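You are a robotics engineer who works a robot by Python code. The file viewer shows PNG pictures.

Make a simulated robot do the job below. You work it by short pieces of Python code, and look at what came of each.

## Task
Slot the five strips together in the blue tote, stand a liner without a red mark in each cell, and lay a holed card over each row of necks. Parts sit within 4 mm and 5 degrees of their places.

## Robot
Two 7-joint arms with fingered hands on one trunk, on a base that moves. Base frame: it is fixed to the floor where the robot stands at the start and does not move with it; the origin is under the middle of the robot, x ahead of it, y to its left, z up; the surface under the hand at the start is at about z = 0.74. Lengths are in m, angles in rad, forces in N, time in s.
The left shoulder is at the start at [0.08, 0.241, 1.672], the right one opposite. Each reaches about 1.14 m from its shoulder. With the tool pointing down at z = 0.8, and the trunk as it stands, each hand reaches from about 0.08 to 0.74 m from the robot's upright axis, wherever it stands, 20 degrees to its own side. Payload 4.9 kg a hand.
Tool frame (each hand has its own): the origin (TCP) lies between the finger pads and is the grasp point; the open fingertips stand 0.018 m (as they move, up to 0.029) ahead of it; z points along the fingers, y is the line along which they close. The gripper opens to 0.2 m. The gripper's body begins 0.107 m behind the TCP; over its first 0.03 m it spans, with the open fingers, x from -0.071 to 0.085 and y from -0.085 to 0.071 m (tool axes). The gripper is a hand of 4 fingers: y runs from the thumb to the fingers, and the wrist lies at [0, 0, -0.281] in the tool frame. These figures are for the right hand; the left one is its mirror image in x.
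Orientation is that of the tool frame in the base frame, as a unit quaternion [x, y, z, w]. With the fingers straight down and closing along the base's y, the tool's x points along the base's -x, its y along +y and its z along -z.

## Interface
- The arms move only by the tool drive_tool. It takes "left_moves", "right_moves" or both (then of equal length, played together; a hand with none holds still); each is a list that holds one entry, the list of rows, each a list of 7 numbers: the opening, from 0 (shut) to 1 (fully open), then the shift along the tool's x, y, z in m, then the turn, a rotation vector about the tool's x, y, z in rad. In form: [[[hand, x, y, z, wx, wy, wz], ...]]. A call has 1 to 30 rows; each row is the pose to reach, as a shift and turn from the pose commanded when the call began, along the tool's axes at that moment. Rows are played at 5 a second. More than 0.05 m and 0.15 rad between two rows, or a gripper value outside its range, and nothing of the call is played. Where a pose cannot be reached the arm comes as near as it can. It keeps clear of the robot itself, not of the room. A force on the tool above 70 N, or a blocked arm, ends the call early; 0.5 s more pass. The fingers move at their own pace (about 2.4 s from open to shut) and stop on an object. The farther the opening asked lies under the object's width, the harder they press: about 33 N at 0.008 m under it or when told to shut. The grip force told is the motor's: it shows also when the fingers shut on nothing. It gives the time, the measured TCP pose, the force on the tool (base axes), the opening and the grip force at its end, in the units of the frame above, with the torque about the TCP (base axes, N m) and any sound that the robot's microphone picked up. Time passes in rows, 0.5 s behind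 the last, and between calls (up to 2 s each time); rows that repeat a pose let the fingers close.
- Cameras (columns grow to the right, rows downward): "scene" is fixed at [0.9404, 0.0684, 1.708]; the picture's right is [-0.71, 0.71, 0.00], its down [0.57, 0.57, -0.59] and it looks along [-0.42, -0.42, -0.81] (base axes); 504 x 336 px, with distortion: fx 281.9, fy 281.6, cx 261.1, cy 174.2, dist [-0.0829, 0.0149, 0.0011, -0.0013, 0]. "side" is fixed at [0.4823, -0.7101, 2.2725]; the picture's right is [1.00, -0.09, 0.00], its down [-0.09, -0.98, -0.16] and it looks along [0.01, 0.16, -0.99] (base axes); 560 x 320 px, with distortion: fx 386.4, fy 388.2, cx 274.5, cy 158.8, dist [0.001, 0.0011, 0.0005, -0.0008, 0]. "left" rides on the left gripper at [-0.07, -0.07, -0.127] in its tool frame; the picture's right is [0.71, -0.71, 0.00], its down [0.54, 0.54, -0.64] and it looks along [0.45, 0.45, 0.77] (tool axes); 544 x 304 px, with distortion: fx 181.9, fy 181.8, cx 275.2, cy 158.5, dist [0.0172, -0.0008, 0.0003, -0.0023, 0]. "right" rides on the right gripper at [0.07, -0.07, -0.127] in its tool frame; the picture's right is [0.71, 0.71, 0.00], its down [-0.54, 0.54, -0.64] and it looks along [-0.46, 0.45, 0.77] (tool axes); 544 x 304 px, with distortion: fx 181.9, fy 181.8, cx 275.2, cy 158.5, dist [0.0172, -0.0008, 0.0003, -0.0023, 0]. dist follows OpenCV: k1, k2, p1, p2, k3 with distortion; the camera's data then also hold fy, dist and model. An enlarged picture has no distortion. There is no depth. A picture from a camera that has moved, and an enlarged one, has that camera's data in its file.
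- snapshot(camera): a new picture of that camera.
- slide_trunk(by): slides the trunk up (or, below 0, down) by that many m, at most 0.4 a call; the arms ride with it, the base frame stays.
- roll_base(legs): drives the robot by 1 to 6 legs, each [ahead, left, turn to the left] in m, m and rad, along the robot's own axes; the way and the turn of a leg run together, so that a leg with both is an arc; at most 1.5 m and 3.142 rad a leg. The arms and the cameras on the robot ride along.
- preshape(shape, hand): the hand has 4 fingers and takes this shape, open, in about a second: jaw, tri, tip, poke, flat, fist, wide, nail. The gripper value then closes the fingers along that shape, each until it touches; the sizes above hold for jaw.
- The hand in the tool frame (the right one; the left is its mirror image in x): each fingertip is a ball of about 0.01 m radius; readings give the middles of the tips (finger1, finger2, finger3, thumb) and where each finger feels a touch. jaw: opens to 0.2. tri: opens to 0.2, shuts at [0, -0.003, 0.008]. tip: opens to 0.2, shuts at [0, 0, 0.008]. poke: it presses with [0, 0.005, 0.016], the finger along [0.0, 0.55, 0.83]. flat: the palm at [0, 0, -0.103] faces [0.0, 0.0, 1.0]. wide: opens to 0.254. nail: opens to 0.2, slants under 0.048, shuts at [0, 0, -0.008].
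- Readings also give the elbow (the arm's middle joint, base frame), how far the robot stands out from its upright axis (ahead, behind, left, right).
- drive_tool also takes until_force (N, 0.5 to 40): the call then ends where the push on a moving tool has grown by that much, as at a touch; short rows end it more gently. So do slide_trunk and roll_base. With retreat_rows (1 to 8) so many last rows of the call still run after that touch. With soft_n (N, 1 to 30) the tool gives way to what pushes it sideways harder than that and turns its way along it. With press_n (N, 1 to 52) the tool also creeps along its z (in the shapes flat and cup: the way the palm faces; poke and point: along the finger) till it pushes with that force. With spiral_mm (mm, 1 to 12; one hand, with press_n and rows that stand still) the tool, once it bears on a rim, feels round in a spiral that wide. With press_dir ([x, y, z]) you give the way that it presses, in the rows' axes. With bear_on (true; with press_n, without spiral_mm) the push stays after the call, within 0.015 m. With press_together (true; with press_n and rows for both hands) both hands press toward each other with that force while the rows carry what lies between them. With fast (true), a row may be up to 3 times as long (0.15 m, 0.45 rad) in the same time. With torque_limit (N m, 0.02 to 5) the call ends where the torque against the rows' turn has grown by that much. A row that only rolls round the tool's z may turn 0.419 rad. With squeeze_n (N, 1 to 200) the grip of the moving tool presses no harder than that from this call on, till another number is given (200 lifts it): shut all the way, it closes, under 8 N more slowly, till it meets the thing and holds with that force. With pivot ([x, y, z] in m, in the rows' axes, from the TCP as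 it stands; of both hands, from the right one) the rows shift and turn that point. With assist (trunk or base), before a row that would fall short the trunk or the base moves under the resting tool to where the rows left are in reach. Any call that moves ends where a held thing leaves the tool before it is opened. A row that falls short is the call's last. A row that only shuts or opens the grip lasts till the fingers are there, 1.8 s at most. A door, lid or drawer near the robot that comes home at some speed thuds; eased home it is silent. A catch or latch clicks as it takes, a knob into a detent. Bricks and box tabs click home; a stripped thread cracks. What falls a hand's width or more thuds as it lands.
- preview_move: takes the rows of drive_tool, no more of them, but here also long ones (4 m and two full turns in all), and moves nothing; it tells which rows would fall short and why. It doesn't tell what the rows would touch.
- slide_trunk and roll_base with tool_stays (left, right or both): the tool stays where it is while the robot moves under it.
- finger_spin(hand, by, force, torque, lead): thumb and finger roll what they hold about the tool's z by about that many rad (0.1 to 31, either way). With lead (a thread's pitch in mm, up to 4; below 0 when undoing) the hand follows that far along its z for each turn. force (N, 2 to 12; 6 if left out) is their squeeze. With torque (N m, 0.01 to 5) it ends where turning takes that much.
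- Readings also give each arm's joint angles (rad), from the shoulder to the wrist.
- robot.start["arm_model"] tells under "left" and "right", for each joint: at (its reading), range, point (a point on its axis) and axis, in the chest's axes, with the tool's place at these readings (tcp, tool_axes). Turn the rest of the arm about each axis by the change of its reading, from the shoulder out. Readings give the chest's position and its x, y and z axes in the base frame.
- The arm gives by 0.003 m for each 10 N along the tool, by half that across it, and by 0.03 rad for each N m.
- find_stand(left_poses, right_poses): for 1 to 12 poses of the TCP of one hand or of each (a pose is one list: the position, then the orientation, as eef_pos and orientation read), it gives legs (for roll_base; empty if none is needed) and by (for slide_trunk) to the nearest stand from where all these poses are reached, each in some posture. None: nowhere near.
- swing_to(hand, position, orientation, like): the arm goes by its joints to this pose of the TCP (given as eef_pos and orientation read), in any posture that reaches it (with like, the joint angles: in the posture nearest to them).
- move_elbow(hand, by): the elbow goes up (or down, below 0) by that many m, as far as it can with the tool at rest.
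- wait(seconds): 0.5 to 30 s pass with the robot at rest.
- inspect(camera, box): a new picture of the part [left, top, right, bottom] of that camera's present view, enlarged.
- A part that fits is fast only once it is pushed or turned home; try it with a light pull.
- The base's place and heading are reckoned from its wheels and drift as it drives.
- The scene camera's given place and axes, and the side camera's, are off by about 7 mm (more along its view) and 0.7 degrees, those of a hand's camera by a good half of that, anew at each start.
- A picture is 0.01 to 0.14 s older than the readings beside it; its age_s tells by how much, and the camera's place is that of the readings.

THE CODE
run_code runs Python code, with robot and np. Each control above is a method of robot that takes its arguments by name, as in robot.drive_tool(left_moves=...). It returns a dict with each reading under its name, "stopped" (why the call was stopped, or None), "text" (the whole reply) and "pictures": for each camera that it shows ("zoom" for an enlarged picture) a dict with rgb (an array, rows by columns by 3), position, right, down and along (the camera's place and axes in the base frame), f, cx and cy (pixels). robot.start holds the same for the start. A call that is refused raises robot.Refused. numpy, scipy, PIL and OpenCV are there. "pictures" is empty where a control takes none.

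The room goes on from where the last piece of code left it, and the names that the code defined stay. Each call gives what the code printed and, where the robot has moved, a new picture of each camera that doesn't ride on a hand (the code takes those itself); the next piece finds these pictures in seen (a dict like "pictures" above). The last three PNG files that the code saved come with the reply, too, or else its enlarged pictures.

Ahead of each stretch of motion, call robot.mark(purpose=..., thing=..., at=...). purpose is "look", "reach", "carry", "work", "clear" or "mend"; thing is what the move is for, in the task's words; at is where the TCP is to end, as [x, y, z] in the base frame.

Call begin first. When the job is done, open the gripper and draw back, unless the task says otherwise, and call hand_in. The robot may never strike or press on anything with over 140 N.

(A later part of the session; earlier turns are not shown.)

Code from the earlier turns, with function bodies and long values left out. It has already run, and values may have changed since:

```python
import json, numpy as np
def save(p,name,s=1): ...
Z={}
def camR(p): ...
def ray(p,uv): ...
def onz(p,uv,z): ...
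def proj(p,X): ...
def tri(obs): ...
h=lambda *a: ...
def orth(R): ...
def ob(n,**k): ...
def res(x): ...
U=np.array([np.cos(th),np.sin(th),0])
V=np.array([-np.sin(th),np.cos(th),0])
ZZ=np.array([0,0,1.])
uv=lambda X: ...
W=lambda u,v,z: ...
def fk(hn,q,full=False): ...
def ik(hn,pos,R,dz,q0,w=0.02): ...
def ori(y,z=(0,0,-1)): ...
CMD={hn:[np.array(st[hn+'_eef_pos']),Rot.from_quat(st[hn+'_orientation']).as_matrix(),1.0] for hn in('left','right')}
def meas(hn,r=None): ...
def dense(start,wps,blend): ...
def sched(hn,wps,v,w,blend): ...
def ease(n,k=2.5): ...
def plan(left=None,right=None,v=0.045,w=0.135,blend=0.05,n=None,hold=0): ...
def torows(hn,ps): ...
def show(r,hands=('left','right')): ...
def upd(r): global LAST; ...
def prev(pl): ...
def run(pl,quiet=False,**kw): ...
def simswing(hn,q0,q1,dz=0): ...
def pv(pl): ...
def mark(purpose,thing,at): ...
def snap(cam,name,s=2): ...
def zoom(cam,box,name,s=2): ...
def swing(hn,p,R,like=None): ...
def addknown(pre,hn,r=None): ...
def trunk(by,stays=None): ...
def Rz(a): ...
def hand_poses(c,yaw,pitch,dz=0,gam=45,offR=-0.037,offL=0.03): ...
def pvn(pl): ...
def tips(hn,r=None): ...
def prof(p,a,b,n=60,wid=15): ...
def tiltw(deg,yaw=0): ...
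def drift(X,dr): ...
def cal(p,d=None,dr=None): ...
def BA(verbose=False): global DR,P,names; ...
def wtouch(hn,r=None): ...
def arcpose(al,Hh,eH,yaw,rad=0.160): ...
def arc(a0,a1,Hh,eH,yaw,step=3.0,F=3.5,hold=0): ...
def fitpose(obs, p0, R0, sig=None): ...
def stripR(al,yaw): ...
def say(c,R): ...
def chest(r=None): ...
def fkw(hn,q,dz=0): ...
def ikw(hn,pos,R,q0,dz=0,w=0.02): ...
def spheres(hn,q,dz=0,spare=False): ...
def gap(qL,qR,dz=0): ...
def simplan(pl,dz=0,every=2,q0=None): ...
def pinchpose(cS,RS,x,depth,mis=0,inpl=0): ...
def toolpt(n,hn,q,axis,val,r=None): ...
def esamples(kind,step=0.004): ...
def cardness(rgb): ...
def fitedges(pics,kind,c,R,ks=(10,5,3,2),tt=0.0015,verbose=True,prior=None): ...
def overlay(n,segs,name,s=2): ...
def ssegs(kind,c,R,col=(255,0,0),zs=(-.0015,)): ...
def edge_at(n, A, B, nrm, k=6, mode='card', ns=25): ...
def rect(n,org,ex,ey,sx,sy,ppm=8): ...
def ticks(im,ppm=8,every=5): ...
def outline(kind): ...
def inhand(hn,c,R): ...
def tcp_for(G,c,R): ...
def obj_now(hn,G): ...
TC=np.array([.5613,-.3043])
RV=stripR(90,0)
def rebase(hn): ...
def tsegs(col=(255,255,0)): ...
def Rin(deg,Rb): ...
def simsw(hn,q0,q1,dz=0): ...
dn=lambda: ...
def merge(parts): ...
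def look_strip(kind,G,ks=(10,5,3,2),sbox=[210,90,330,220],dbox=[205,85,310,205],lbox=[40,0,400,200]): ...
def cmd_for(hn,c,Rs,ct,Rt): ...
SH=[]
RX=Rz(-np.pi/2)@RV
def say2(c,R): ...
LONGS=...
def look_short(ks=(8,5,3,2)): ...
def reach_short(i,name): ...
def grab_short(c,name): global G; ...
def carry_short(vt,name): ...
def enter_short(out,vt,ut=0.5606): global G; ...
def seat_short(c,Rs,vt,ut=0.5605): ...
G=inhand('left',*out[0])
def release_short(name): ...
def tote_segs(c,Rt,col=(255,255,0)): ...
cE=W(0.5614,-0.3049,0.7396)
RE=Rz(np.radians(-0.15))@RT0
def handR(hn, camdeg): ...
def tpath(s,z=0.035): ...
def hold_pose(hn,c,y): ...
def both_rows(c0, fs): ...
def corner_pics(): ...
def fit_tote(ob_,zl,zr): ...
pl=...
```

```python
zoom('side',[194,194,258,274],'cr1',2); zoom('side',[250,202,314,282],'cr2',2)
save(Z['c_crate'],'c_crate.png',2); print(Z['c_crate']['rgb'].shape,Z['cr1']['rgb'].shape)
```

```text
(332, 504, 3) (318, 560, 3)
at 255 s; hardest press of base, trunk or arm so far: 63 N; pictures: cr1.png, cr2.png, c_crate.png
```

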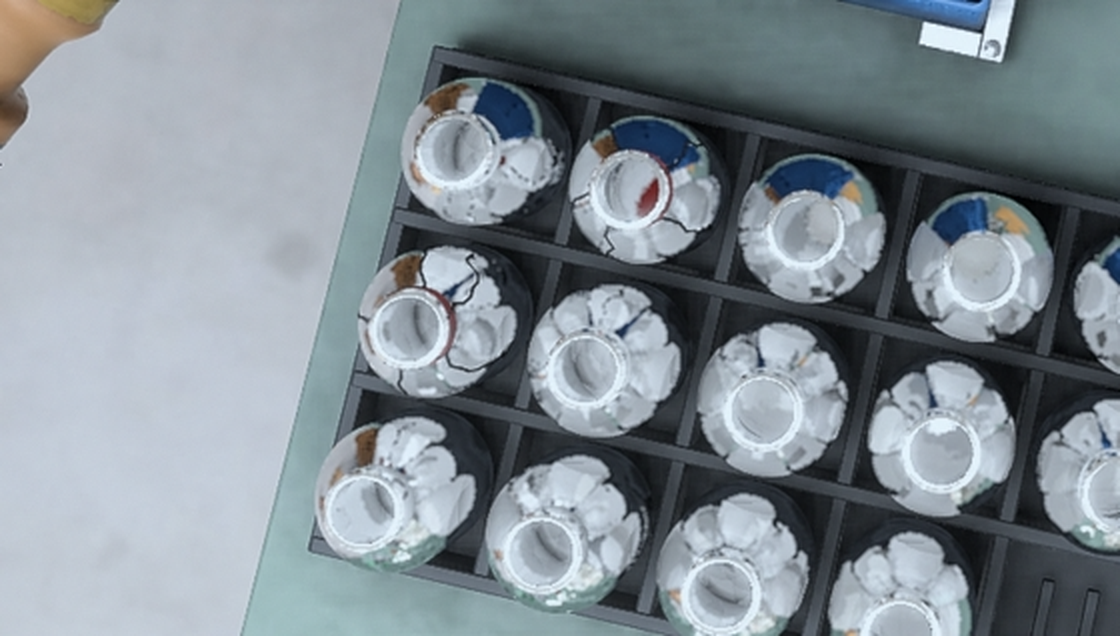

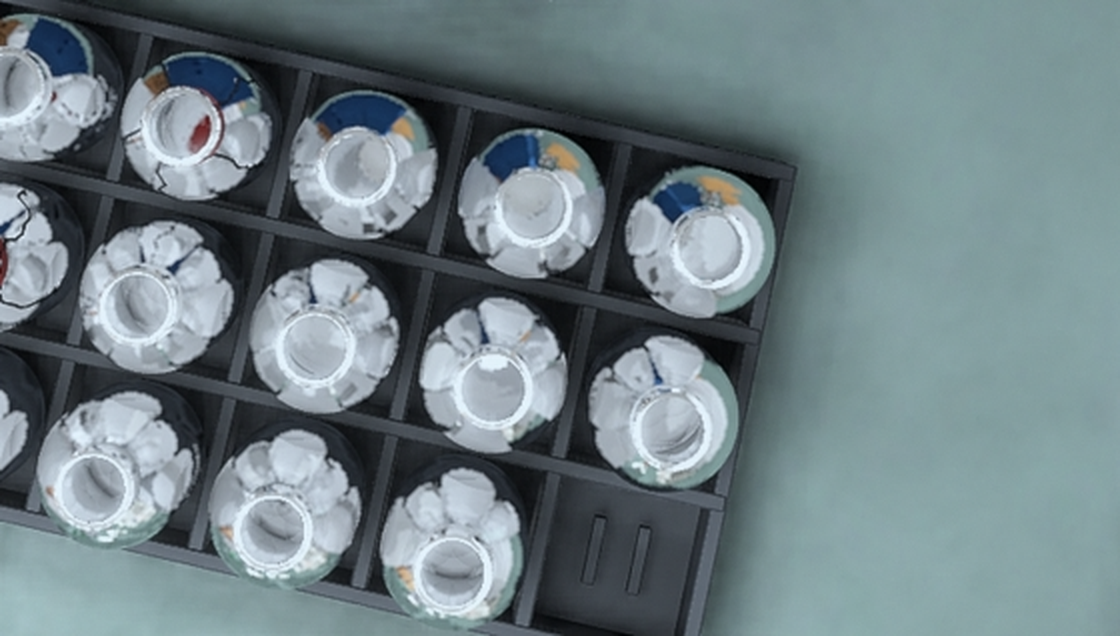

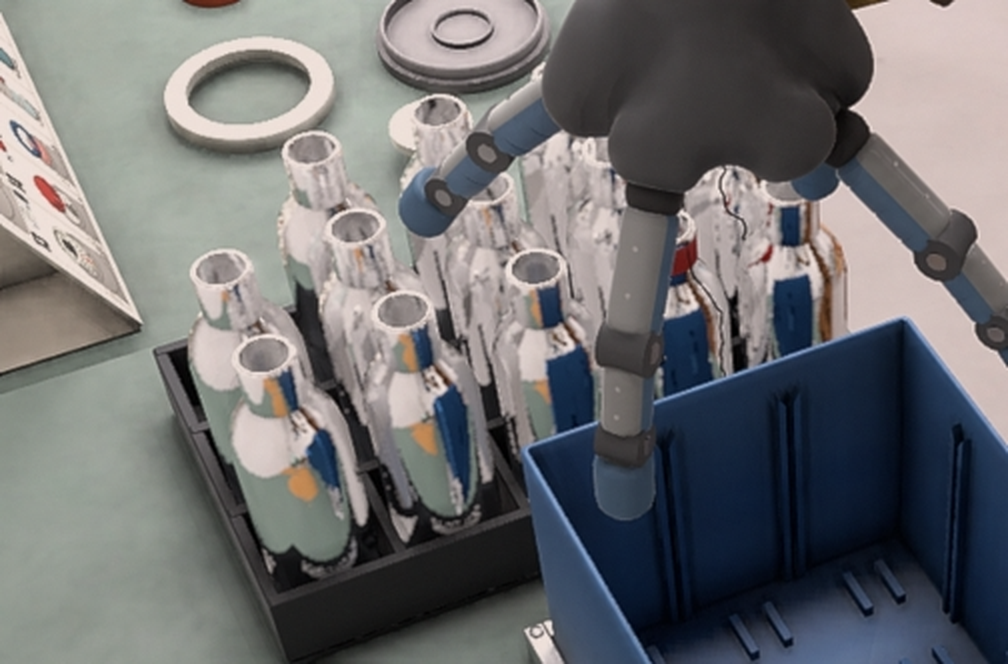

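```python
px1={(1,1):(456,150),(1,2):(631,190),(1,3):(807,230),(1,4):(981,270),(2,1):(411,327),(2,2):(587,368),(2,3):(763,410),(2,4):(940,453),(3,1):(365,509),(3,2):(543,551),(3,3):(721,594)}
px2={(1,5):(710,247),(2,5):(671,428),(3,4):(453,574),(1,4):(533,207),(2,4):(493,388),(1,3):(358,166)}
pxs={(1,5):(265,355),(1,4):(403,310),(1,3):(536,268),(2,5):(221,268),(2,4):(355,228),(3,4):(311,148),(3,3):(441,111)}
for k,v in pxs.items():
    o=(cal(Z['cr2']),h(*px2[k])) if k in px2 else (cal(Z['cr1']),h(*px1[k]))
    X,e=tri([o,(cal(Z['c_crate']),h(*v))]); print(k,uv(X),np.round(e,4))
NK={}
for n,px in (('cr1',px1),('cr2',px2)):
    for k,v in px.items(): NK[k]=onz(cal(Z[n]),h(*v),0.9525)
for k in sorted(NK): print(k,uv(NK[k]))
a=onz(cal(Z['cr2']),h(671,247),0.9525); b=onz(cal(Z['cr2']),h(750,247),0.9525); print('neck',np.linalg.norm(a-b))
a=onz(cal(Z['cr2']),h(458,203),0.89); b=onz(cal(Z['cr2']),h(605,203),0.89); print('body',np.linalg.norm(a-b))
pP,RP=pinchpose(*SH[2],0,0.0165); RP2=handR('left',0); p0,R0=CMD['left'][:2]
pl=plan(left=[(p0+0.04*ZZ,R0,0.13),(pP+0.075*ZZ,RP2,0.13),(pP+0.035*ZZ,RP2,0.13),(pP,RP2,0.13),(pP+0.2*ZZ,RP2,0.13)],blend=0.03)
simplan(pl,every=3); print(pvn(pl))
```

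```text
(1, 5) [ 0.7757 -0.5664  0.9316] [0.0004 0.0004]
(1, 4) [ 0.6979 -0.5665  0.9318] [0.0004 0.0004]
(1, 3) [ 0.6206 -0.566   0.9316] [0.0003 0.0003]
(2, 5) [ 0.7757 -0.6441  0.9321] [0.0008 0.0008]
(2, 4) [ 0.6982 -0.6445  0.9307] [0.0007 0.0007]
(3, 4) [ 0.6981 -0.7229  0.9316] [0.0004 0.0004]
(3, 3) [ 0.619  -0.7219  0.9312] [0.0003 0.0003]
(1, 1) [ 0.4683 -0.5652  0.9525]
(1, 2) [ 0.5448 -0.5653  0.9525]
(1, 3) [ 0.6211 -0.5653  0.9525]
(1, 4) [ 0.6971 -0.5658  0.9525]
(1, 5) [ 0.7737 -0.5657  0.9525]
(2, 1) [ 0.4676 -0.6411  0.9525]
(2, 2) [ 0.544  -0.6414  0.9525]
(2, 3) [ 0.6202 -0.6421  0.9525]
(2, 4) [ 0.697  -0.6425  0.9525]
(2, 5) [ 0.7733 -0.6422  0.9525]
(3, 1) [ 0.467  -0.7178  0.9525]
(3, 2) [ 0.5436 -0.7182  0.9525]
(3, 3) [ 0.6201 -0.719   0.9525]
(3, 4) [ 0.6973 -0.7198  0.9525]
neck 0.033366953000092944
body 0.06511366156918215
0  l q=[ 0.    1.35 -1.78  1.39  1.4  -1.33 -2.5 ] e=0.000 el=[0.58 0.12 1.35] gap 0.071
3  l q=[ 0.22  1.39 -1.81  1.54  1.4  -1.34 -2.56] e=0.000 el=[0.59 0.22 1.36] gap 0.144
6  l q=[ 0.45  1.41 -1.85  1.61  1.4  -1.3  -2.72] e=0.000 el=[0.56 0.32 1.37] gap 0.254
9  l q=[ 0.59  1.39 -1.91  1.55  1.38 -1.24 -2.9 ] e=0.000 el=[0.53 0.37 1.36] gap 0.347
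12  l q=[ 0.61  1.48 -1.84  1.63  1.46 -1.31 -2.88] e=0.000 el=[0.54 0.39 1.4 ] gap 0.347
15  l q=[ 0.64  1.58 -1.75  1.69  1.55 -1.4  -2.88] e=0.000 el=[0.53 0.4  1.45] gap 0.352
every row is in reach
at 255 s; hardest press of base, trunk or arm so far: 63 N; pictures: scene, side
```

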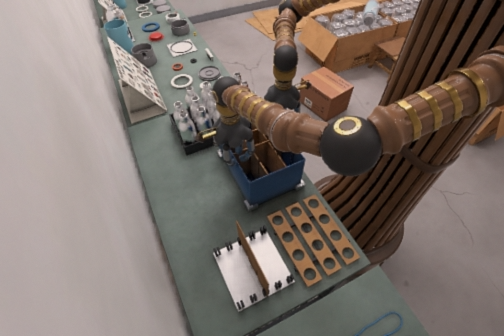

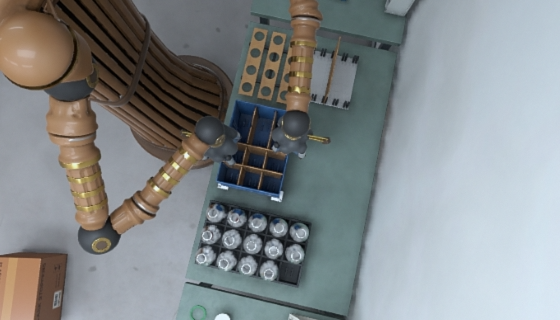

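```python
for n,px in (('cr1',px1),('cr2',px2)):
    for k,v in px.items(): NK[k]=onz(cal(Z[n]),h(*v),0.9315)
RV2=Rz(np.pi)@RV
pP,RP=pinchpose(SH[2][0],RV2,0,0.0165); print(np.abs(RP-RP2).max())
p0,R0=CMD['left'][:2]; off=p0-meas('left')[0]
RL_=handR('right',180); p1,R1=CMD['right'][:2]
mark('reach','third short strip',pP)
pl=plan(left=[(p0+0.04*ZZ+0.02*V,R0,0.13),(pP+0.075*ZZ+off,RP,0.13),(pP+0.035*ZZ+off,RP,0.13)],
        right=[(p1+0.06*ZZ,R1,0.2),(NK[(1,5)]+0.075*ZZ,RL_,0.27)],blend=0.035)
simplan(pl,every=3); print(pvn(pl))
r=run(pl)
zoom('left',[90,0,460,210],'l_now',0)
c,Rs=fitedges(['l_now'],'short',SH[2][0]+0.003*ZZ,RV2,ks=(8,5,3,2),prior=lambda c,R:np.array([(c[2]-0.827)*2000,R[2,0]*300,R[2,2]*100])); say(c,Rs)
overlay('l_now',ssegs('short',c,Rs),'l_now')
ALL=LONGS+ssegs('short',W(TC[0],TC[1]-0.075,0.823),RX,col=(0,255,255),zs=(0,))+ssegs('short',W(TC[0],TC[1],0.823),RX,col=(0,255,255),zs=(0,))
zoom('scene',[210,100,330,215],'s_now',0); zoom('side',[205,85,310,205],'d_now',0)
for n in ('s_now','d_now'): overlay(n,ALL+tsegs(),n)
```

```text
1.1102230246251565e-16
0  l q=[ 0.01  1.35 -1.79  1.4   1.4  -1.33 -2.5 ] e=0.000 el=[0.58 0.13 1.35] r q=[ 1.49  1.01 -2.07  2.46  0.85 -1.74  0.27] e=0.000 el=[ 0.22 -0.68  1.2 ] gap 0.073
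3  l q=[ 0.22  1.4  -1.81  1.56  1.4  -1.34 -2.55] e=0.000 el=[0.59 0.22 1.37] r q=[ 1.43  1.08 -1.82  2.34  1.04 -1.75  0.14] e=0.000 el=[ 0.25 -0.7   1.23] gap 0.12
6  l q=[ 0.42  1.41 -1.84  1.61  1.4  -1.31 -2.7 ] e=0.000 el=[0.57 0.31 1.37] r q=[ 1.33  1.14 -1.67  2.01  1.13 -1.67 -0.1 ] e=0.000 el=[ 0.29 -0.7   1.26] gap 0.259
9  l q=[ 0.59  1.42 -1.87  1.59  1.41 -1.27 -2.89] e=0.000 el=[0.54 0.38 1.38] r q=[ 1.17  1.2  -1.57  1.62  1.2  -1.59 -0.34] e=0.000 el=[ 0.35 -0.69  1.29] gap 0.352
11  l q=[ 0.59  1.38 -1.9   1.54  1.38 -1.24 -2.91] e=0.000 el=[0.53 0.37 1.36] r q=[ 1.11  1.22 -1.54  1.48  1.22 -1.57 -0.42] e=0.000 el=[ 0.38 -0.68  1.3 ] gap 0.352
every row is in reach
t 258.3 stopped None chest z 1.4587
  left uvz [0.7662 0.0691 0.931 ] err [-0.0063  0.0037 -0.0024] rot [-0.0017 -0.001   0.0127] F [0.1 0.  0.3] M [-0.01  0.01  0.03] w 0.0272 g 0.1 
     q [0.614, 1.372, -1.909, 1.578, 1.354, -1.236, -2.882] elbow [0.5233 0.3816 1.3579]
  right uvz [ 0.7793 -0.5625  1.0031] err [ 0.0039  0.0038 -0.0034] rot [ 0.0005 -0.0063  0.0059] F [-0.   0.4  0. ] M [-0.02  0.    0.03] w 0.0538 g 0.1 
     q [1.108, 1.23, -1.564, 1.487, 1.229, -1.539, -0.407] elbow [ 0.3744 -0.68    1.3121]
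  | left joints allow a turn about the tool's z of: [0.0, -6.283]
  | right joints allow a turn about the tool's z of: [3.84, -2.618]
  | hardest press of base, trunk or arm so far: 63 N
  | stops so far: 1, the hardest at 101 N
edge pts {'l_now': 180} median px 0.31
centre [0.7693 0.0646 0.8253] yaw 179.77 in-plane -0.22 raised 89.96
at 258 s; hardest press of base, trunk or arm so far: 63 N; pictures: scene, side, l_now.png, s_now.png, d_now.png
```

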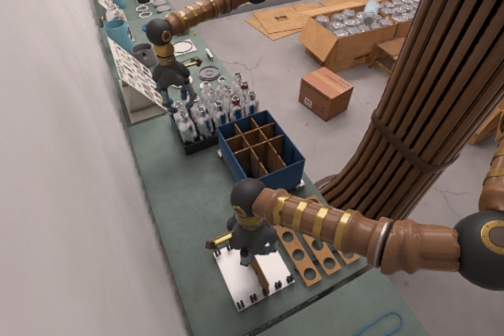

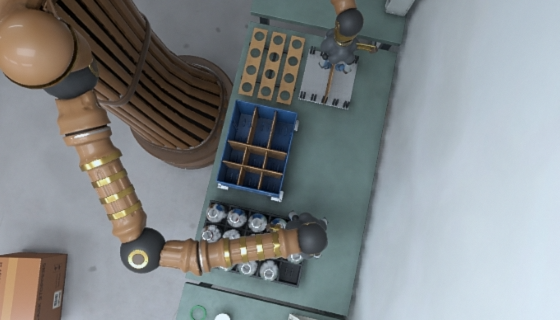

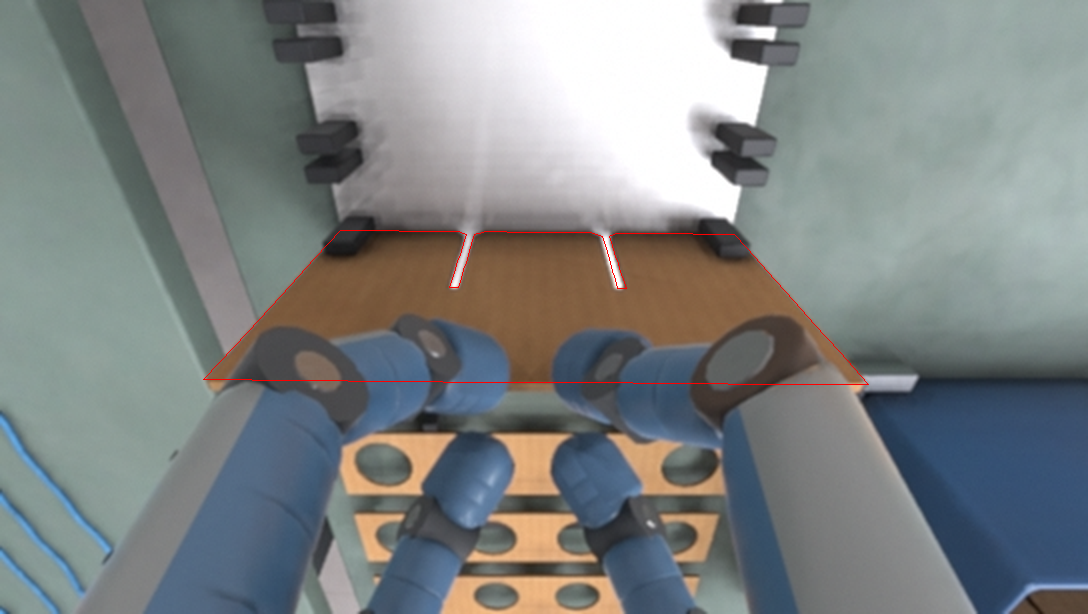

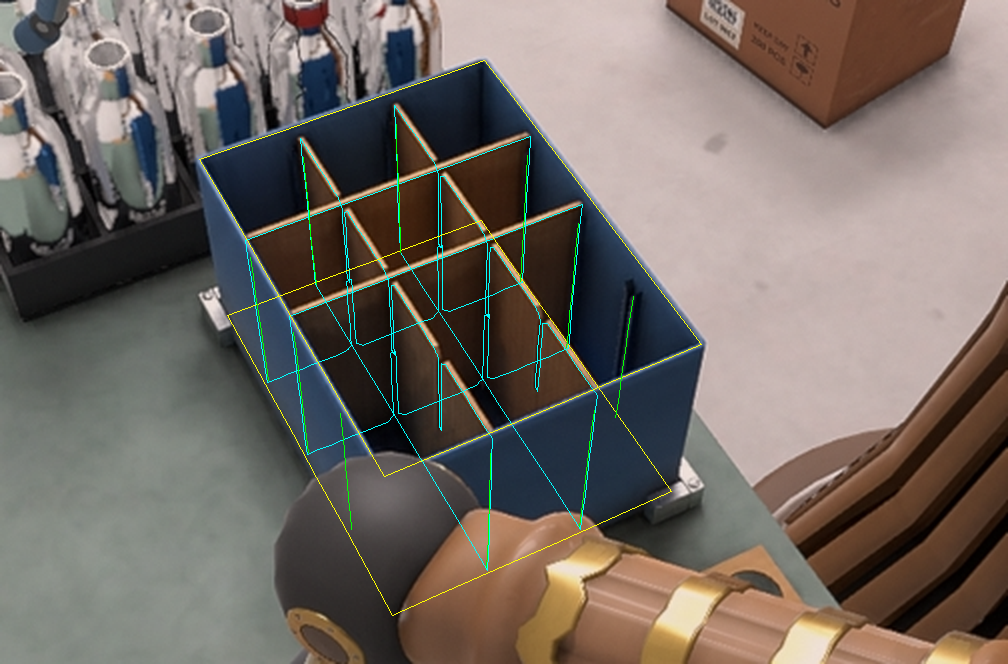

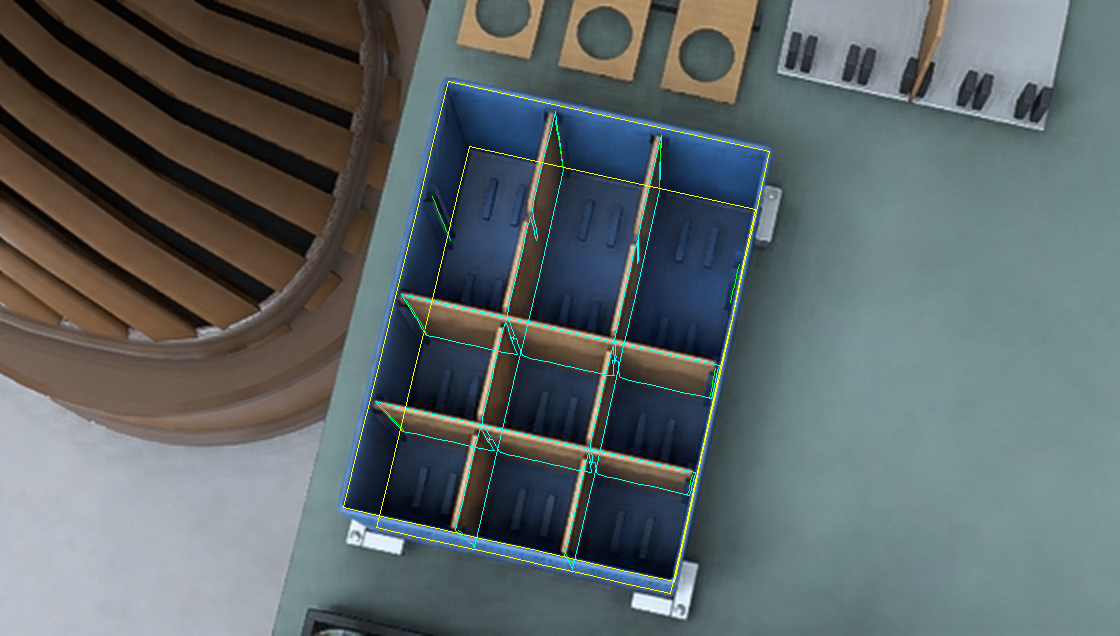

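```python
def grab_short(c,Rs0,depth):
    global G
    pP,RP=pinchpose(c,Rs0,0,depth)
    p,R=meas('left'); off=CMD['left'][0]-p; Rc=CMD['left'][1]@R.T@RP
    pl=plan(left=[(pP+off+0.021*ZZ,Rc,0.13),(pP+off,Rc,0.13)],v=0.011,blend=0.003)
    r=run(pl,quiet=True); print('down',uv(meas('left')[0]),uv(r['left_ft_force']),r.get('left_touch'))
    if r['stopped'] or np.linalg.norm(r['left_ft_force'])>4: return False
    p0,R0=CMD['left'][:2]
    r=run({'left':[[p0,R0,0.0]]*2},squeeze_n=20,quiet=True); print('pinched',r['left_width'],r['left_grip_force'],r.get('left_touch'),uv(r['left_ft_force']))
    zoom('left',[90,0,460,210],'l_now',0)
    c,Rs=fitedges(['l_now'],'short',c,Rs0,ks=(5,3,2)); say(c,Rs)
    G=inhand('left',c,Rs); return r['left_width']>0.004 and sum(t is not None for t in r['left_touch'])==4
if grab_short(W(0.7695,0.065,0.8255),RV2,0.0105):
    r=carry_short(TC[1]+0.075,'third short strip'); out=look_short()
```

```text
down [0.7709 0.0626 0.9037] [-0.4023  0.6068 -0.6   ] None
pinched 0.0074 20.3 [[-0.0071, 0.0015, 0.0072], [-0.0027, 0.0059, 0.0083], [0.0061, -0.0016, 0.0087], [0.0025, -0.008, 0.0074]] [-0.4976  0.5765 -0.4   ]
edge pts {'l_now': 197} median px 0.42
centre [0.7701 0.0629 0.827 ] yaw 179.44 in-plane -0.12 raised 90.31
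21 every row is in reach
t 266.0 stopped None chest z 1.4519
  left uvz [ 0.5625 -0.2292  1.0819] err [-0.003 -0.001 -0.002] rot [-0.0043  0.0004  0.0068] F [0.  0.2 0.2] M [-0.03 -0.01 -0.02] w 0.0076 g 19.5 
     q [0.141, 1.504, -1.714, 1.897, 1.457, -1.454, -0.578] elbow [0.5922 0.1839 1.4157]
  | left_touch: [[-0.0068, 0.0018, 0.0068], [-0.0003, 0.0055, 0.0076], [0.0059, -0.001, 0.008], [0.0032, -0.0075, 0.0079]]
  | left joints allow a turn about the tool's z of: [2.269, -3.665]
  | hardest press of base, trunk or arm so far: 63 N
  | stops so far: 1, the hardest at 101 N
kin centre [ 0.5623 -0.2298  1.0053] yaw 0.39 in-plane -0.02 lean 0.25
edge pts {'l_now': 143} median px 0.32
['l_now'] centre [ 0.5591 -0.2298  1.0046] yaw 0.33 in-plane -1.39 lean -1.5
edge pts {'l_now': 141, 'd_now': 115, 's_now': 62} median px 0.55
['l_now', 'd_now', 's_now'] centre [ 0.5586 -0.2295  1.005 ] yaw 0.95 in-plane 0.22 lean -1.44
at 266 s; hardest press of base, trunk or arm so far: 63 N; pictures: scene, side, l_now.png, d_now.png, s_now.png
```

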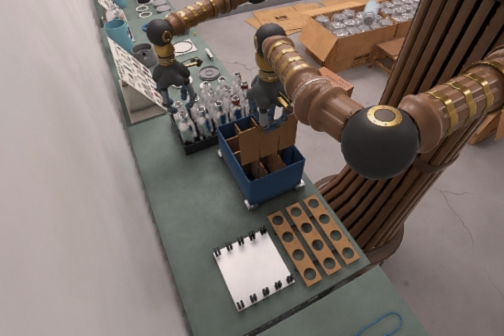

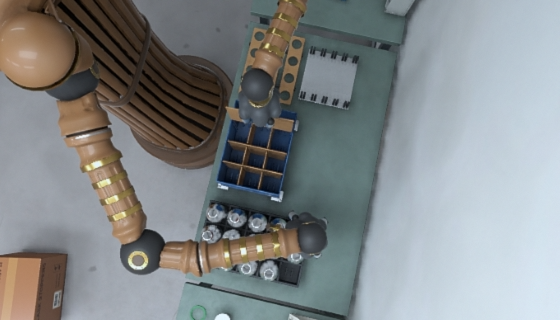

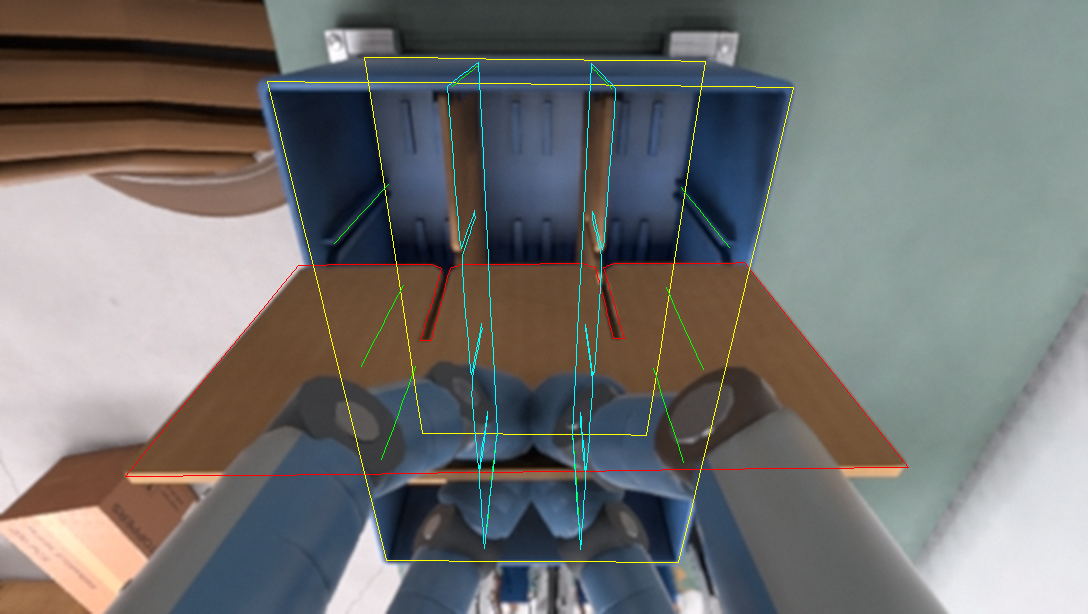

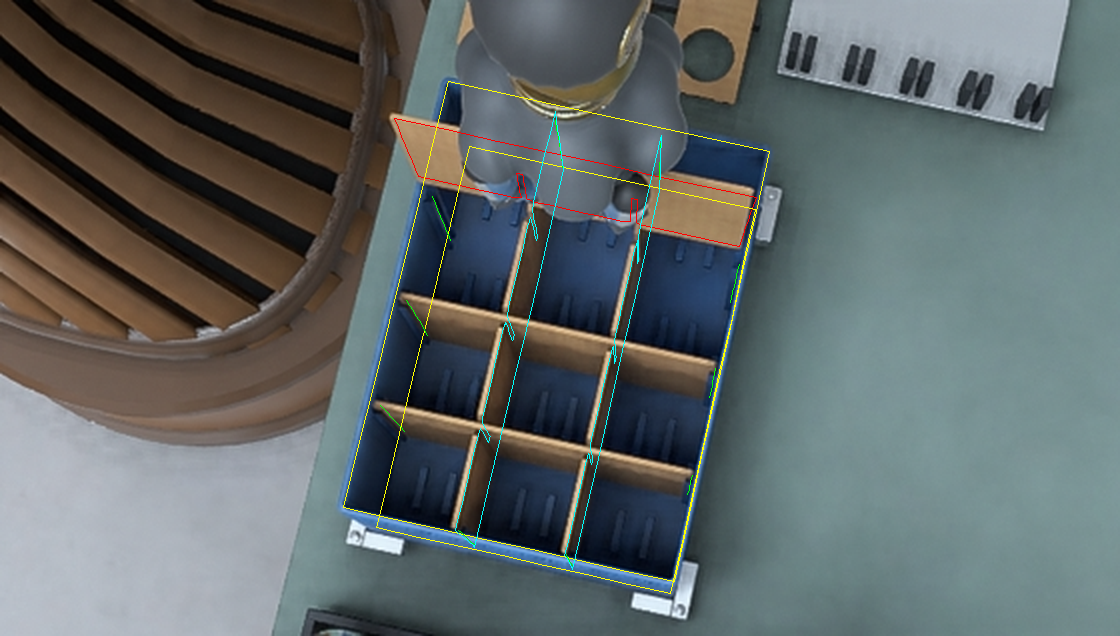

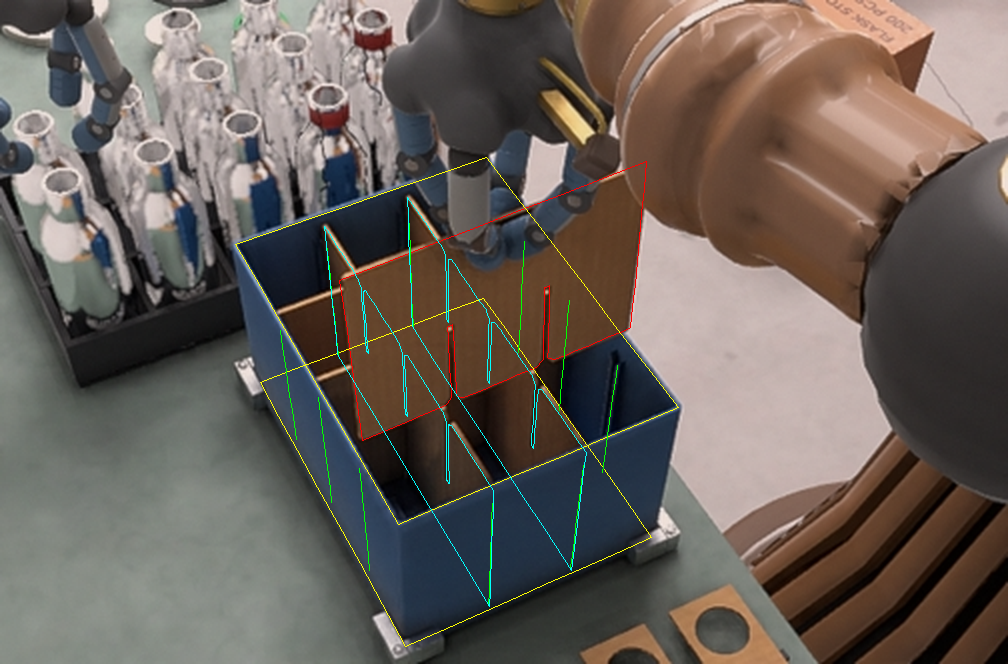

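```python
r=enter_short(out,-0.2302,0.5606)
out=look_short(ks=(5,3,2))
```

```text
t 269.0 stopped None chest z 1.452
  left uvz [ 0.5649 -0.2298  1.0305] err [-0.002  -0.003  -0.0006] rot [-0.0001 -0.0051  0.0081] F [-0.9  0.3  0.5] M [0.04 0.02 0.  ] w 0.0077 g 20.0 
     q [0.15, 1.443, -1.782, 1.88, 1.363, -1.389, -0.592] elbow [0.5918 0.1866 1.3868]
  | left_touch: [[-0.0069, 0.0027, 0.0076], [-0.0016, 0.0064, 0.0073], [0.0064, -0.0011, 0.0063], [0.0031, -0.0075, 0.0071]]
  | left joints allow a turn about the tool's z of: [2.269, -3.84]
  | hardest press of base, trunk or arm so far: 63 N
  | stops so far: 1, the hardest at 101 N
kin centre [ 0.5621 -0.2319  0.9534] yaw 0.08 in-plane 0.33 lean -0.24
edge pts {'l_now': 139} median px 0.25
['l_now'] centre [ 0.5616 -0.231   0.9541] yaw 0.47 in-plane -0.35 lean -0.1
edge pts {'l_now': 138, 'd_now': 117, 's_now': 65} median px 0.43
['l_now', 'd_now', 's_now'] centre [ 0.5618 -0.2308  0.9542] yaw 0.4 in-plane -0.34 lean -0.14
at 269 s; hardest press of base, trunk or arm so far: 63 N; pictures: scene, side, l_now.png, d_now.png, s_now.png
```

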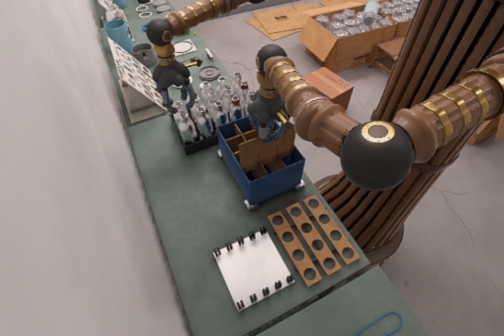

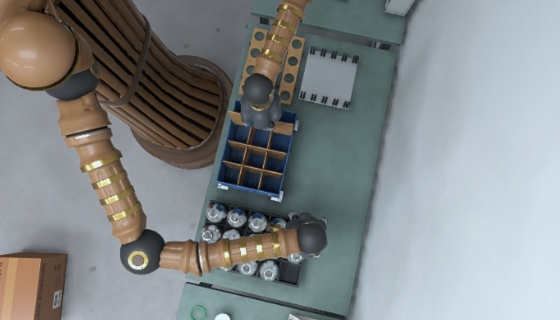

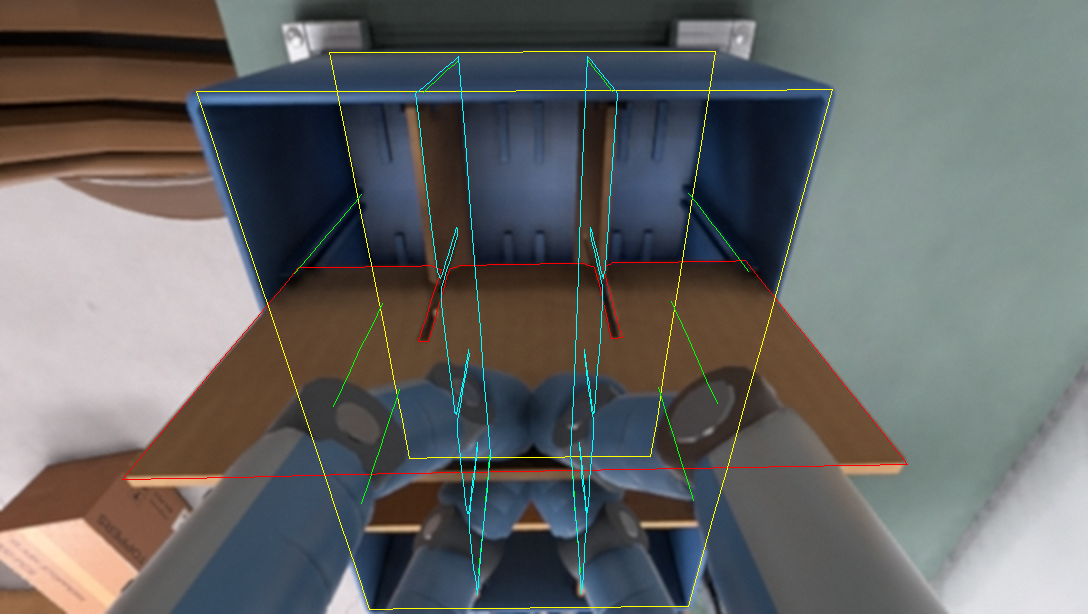

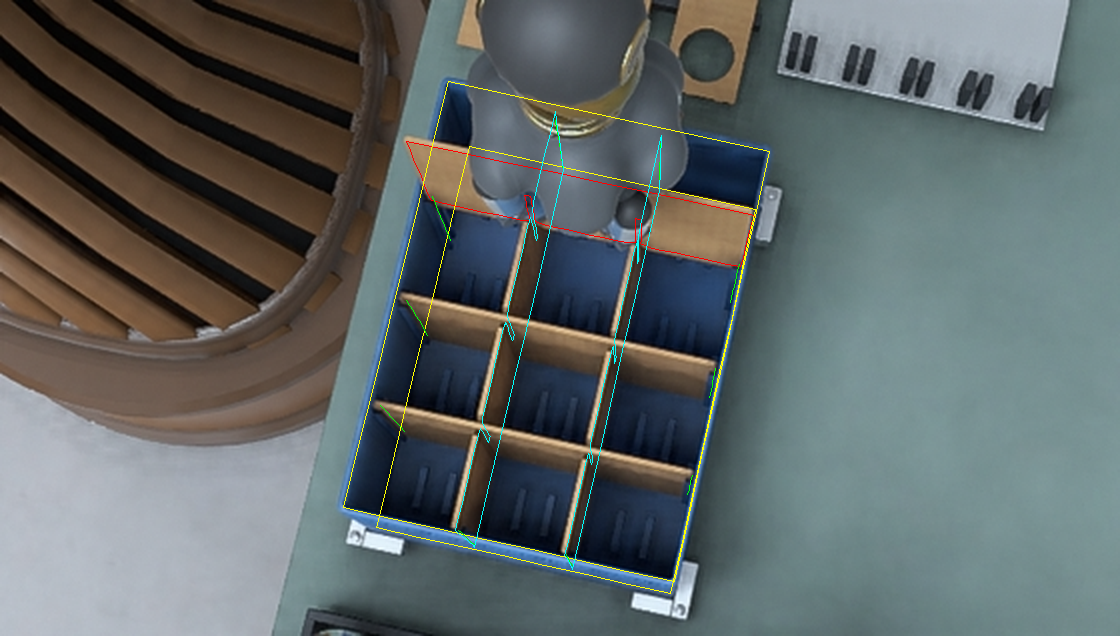

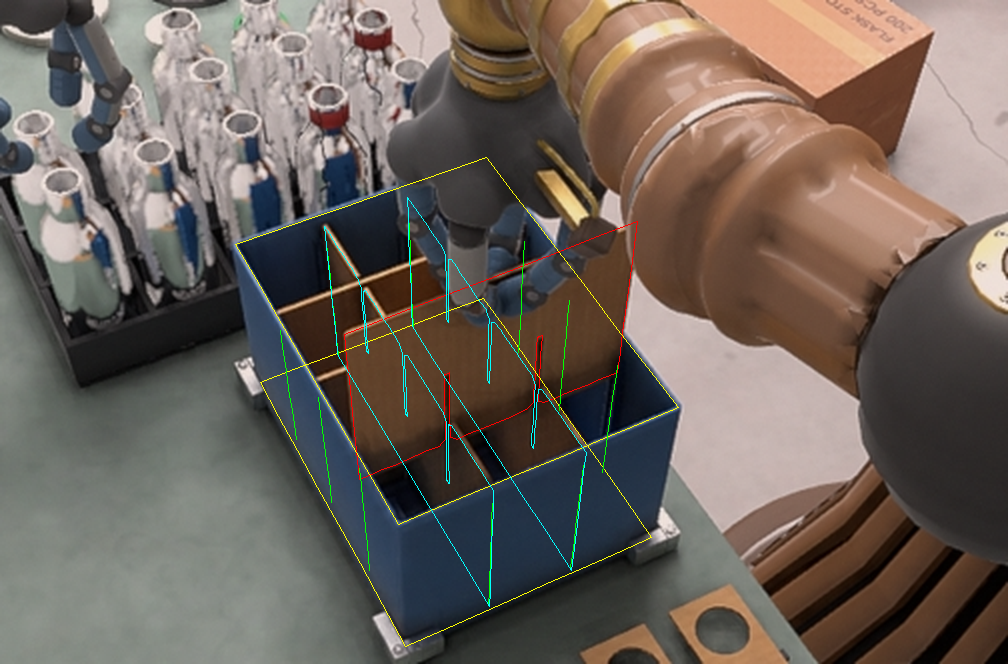

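```python
G=inhand('left',*out[0])
r=seat_short(*out[0],-0.2308,0.5598); tips('left')
zoom('left',[110,0,440,200],'l_now',0); zoom('scene',[210,80,330,210],'s_now',0)
for n in ['l_now','s_now']: overlay(n,ssegs('short',W(TC[0],TC[1]+0.075,0.823),RX)+LONGS,n)
```

```text
t 275.1 stopped stopped in row 18 (left hand): the force on the tool changed by as much as was asked; the commanded pose now lies on the row's line, as far along as the tool got chest z 1.4509
  left uvz [ 0.564  -0.2279  0.901 ] err [0. 0. 0.] rot [0. 0. 0.] F [ 0.1 -2.   1.3] M [-0.01  0.01 -0.02] w 0.0079 g 19.9 
     q [0.124, 1.29, -1.925, 1.745, 1.196, -1.264, -0.628] elbow [0.5768 0.1756 1.3116]
  | left_touch: [[-0.0071, 0.0028, 0.0071], [-0.0015, 0.0064, 0.0072], [0.0058, -0.0021, 0.0071], [0.0034, -0.0066, 0.0065]]
  | left joints allow a turn about the tool's z of: [2.443, -4.363]
  | hardest press of base, trunk or arm so far: 63 N
  | stops so far: 1, the hardest at 101 N
  | stopped in row 18 (left hand): the force on the tool changed by as much as was asked; the commanded pose now lies on the row's line, as far along as the tool got
centre [ 0.561  -0.2293  0.8246] yaw 0.21 in-plane -0.15 lean 0.06
   tips [[-0.0116, 0.0004, 0.007], [0.0005, 0.0108, 0.0078], [0.0111, 0.0003, 0.007], [0.0002, -0.0114, 0.0073]] touch [[-0.0071, 0.0028, 0.0071], [-0.0015, 0.0064, 0.0072], [0.0058, -0.0021, 0.0071], [0.0034, -0.0066, 0.0065]]
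at 275 s; hardest press of base, trunk or arm so far: 63 N; pictures: scene, side, l_now.png, s_now.png
```

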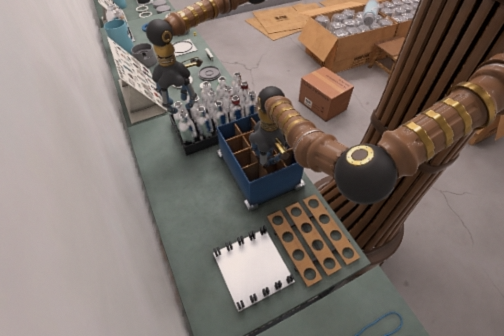

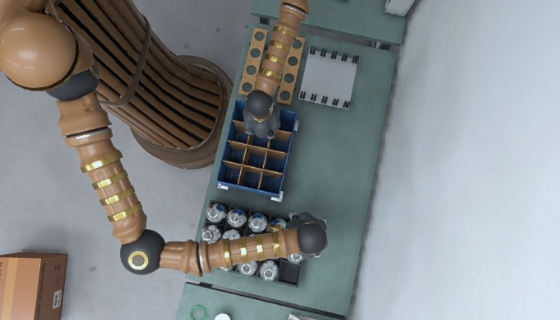

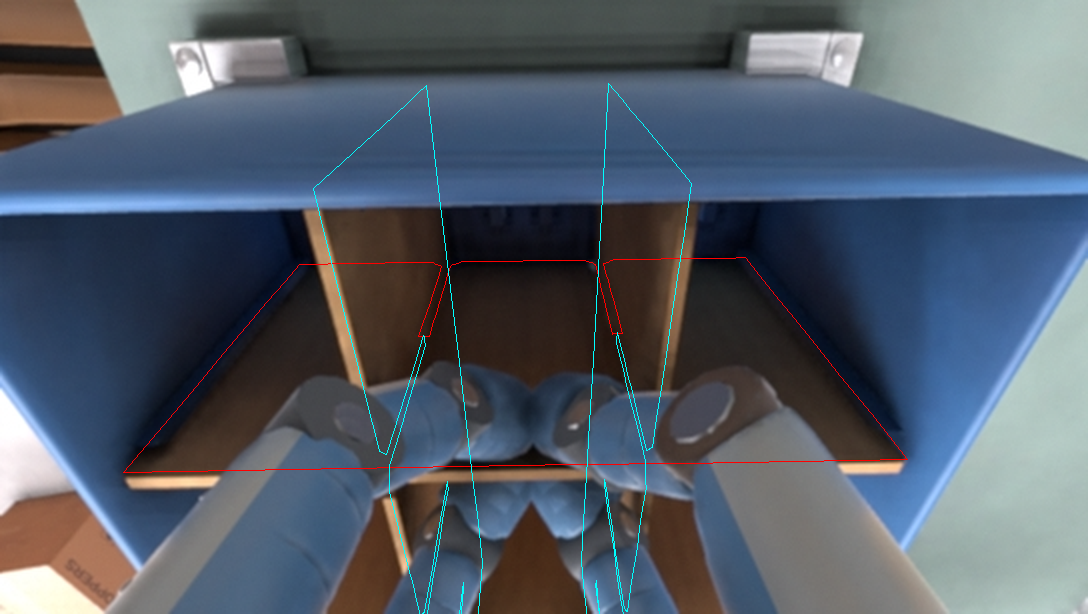

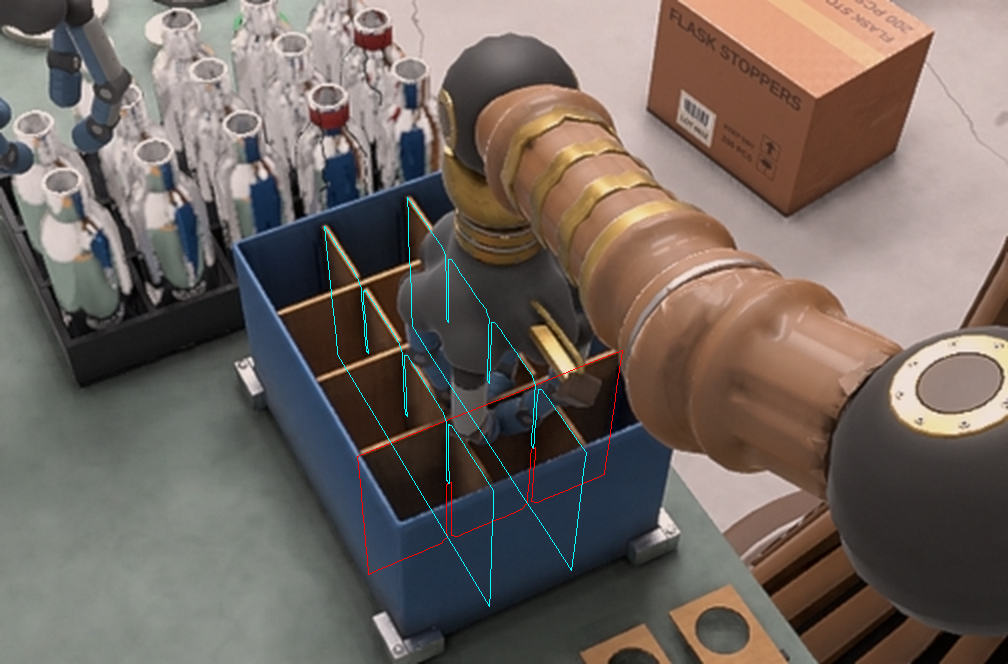

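```python
p0,R0=CMD['left'][:2]; du=-0.003*U-0.001*V
mark('clear','third short strip',p0+du+0.03*ZZ)
r=run({'left':[[p0,R0,0.07],[p0+0.6*du+0.001*ZZ,R0,0.10],[p0+du+0.003*ZZ,R0,0.115],[p0+du+0.004*ZZ,R0,0.115]]}); tips('left')
if r.get('left_touch') is None:
    r=run(plan(left=[(p0+du+0.028*ZZ,R0,0.115)],v=0.008),until_force=3); tips('left')
zoom('scene',[210,80,330,210],'s_now',0)
ALL=ALL+ssegs('short',W(TC[0],TC[1]+0.075,0.823),RX,col=(0,255,255),zs=(0,))
overlay('s_now',ALL,'s_now')
```

```text
t 277.8 stopped None chest z 1.4506
  left uvz [ 0.5619 -0.2302  0.9038] err [ 0.0009 -0.0012 -0.0012] rot [-0.0019  0.0005 -0.    ] F [-1.3  0.   1.6] M [-0.05 -0.06 -0.03] w 0.0231 g 0.0 
     q [0.122, 1.292, -1.922, 1.752, 1.194, -1.269, -0.623] elbow [0.5738 0.1725 1.3134]
  | left_touch: [-, -, [0.046, -0.0038, -0.0014], -]
  | left joints allow a turn about the tool's z of: [2.443, -4.363]
  | hardest press of base, trunk or arm so far: 63 N
  | stops so far: 1, the hardest at 101 N
   tips [[-0.0207, -0.0003, 0.0082], [-0.0001, 0.0225, 0.0092], [0.0215, 0.0002, 0.0075], [0.0002, -0.0209, 0.0085]] touch [None, None, [0.046, -0.0038, -0.0014], None]
at 278 s; hardest press of base, trunk or arm so far: 63 N; pictures: scene, side, s_now.png
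```

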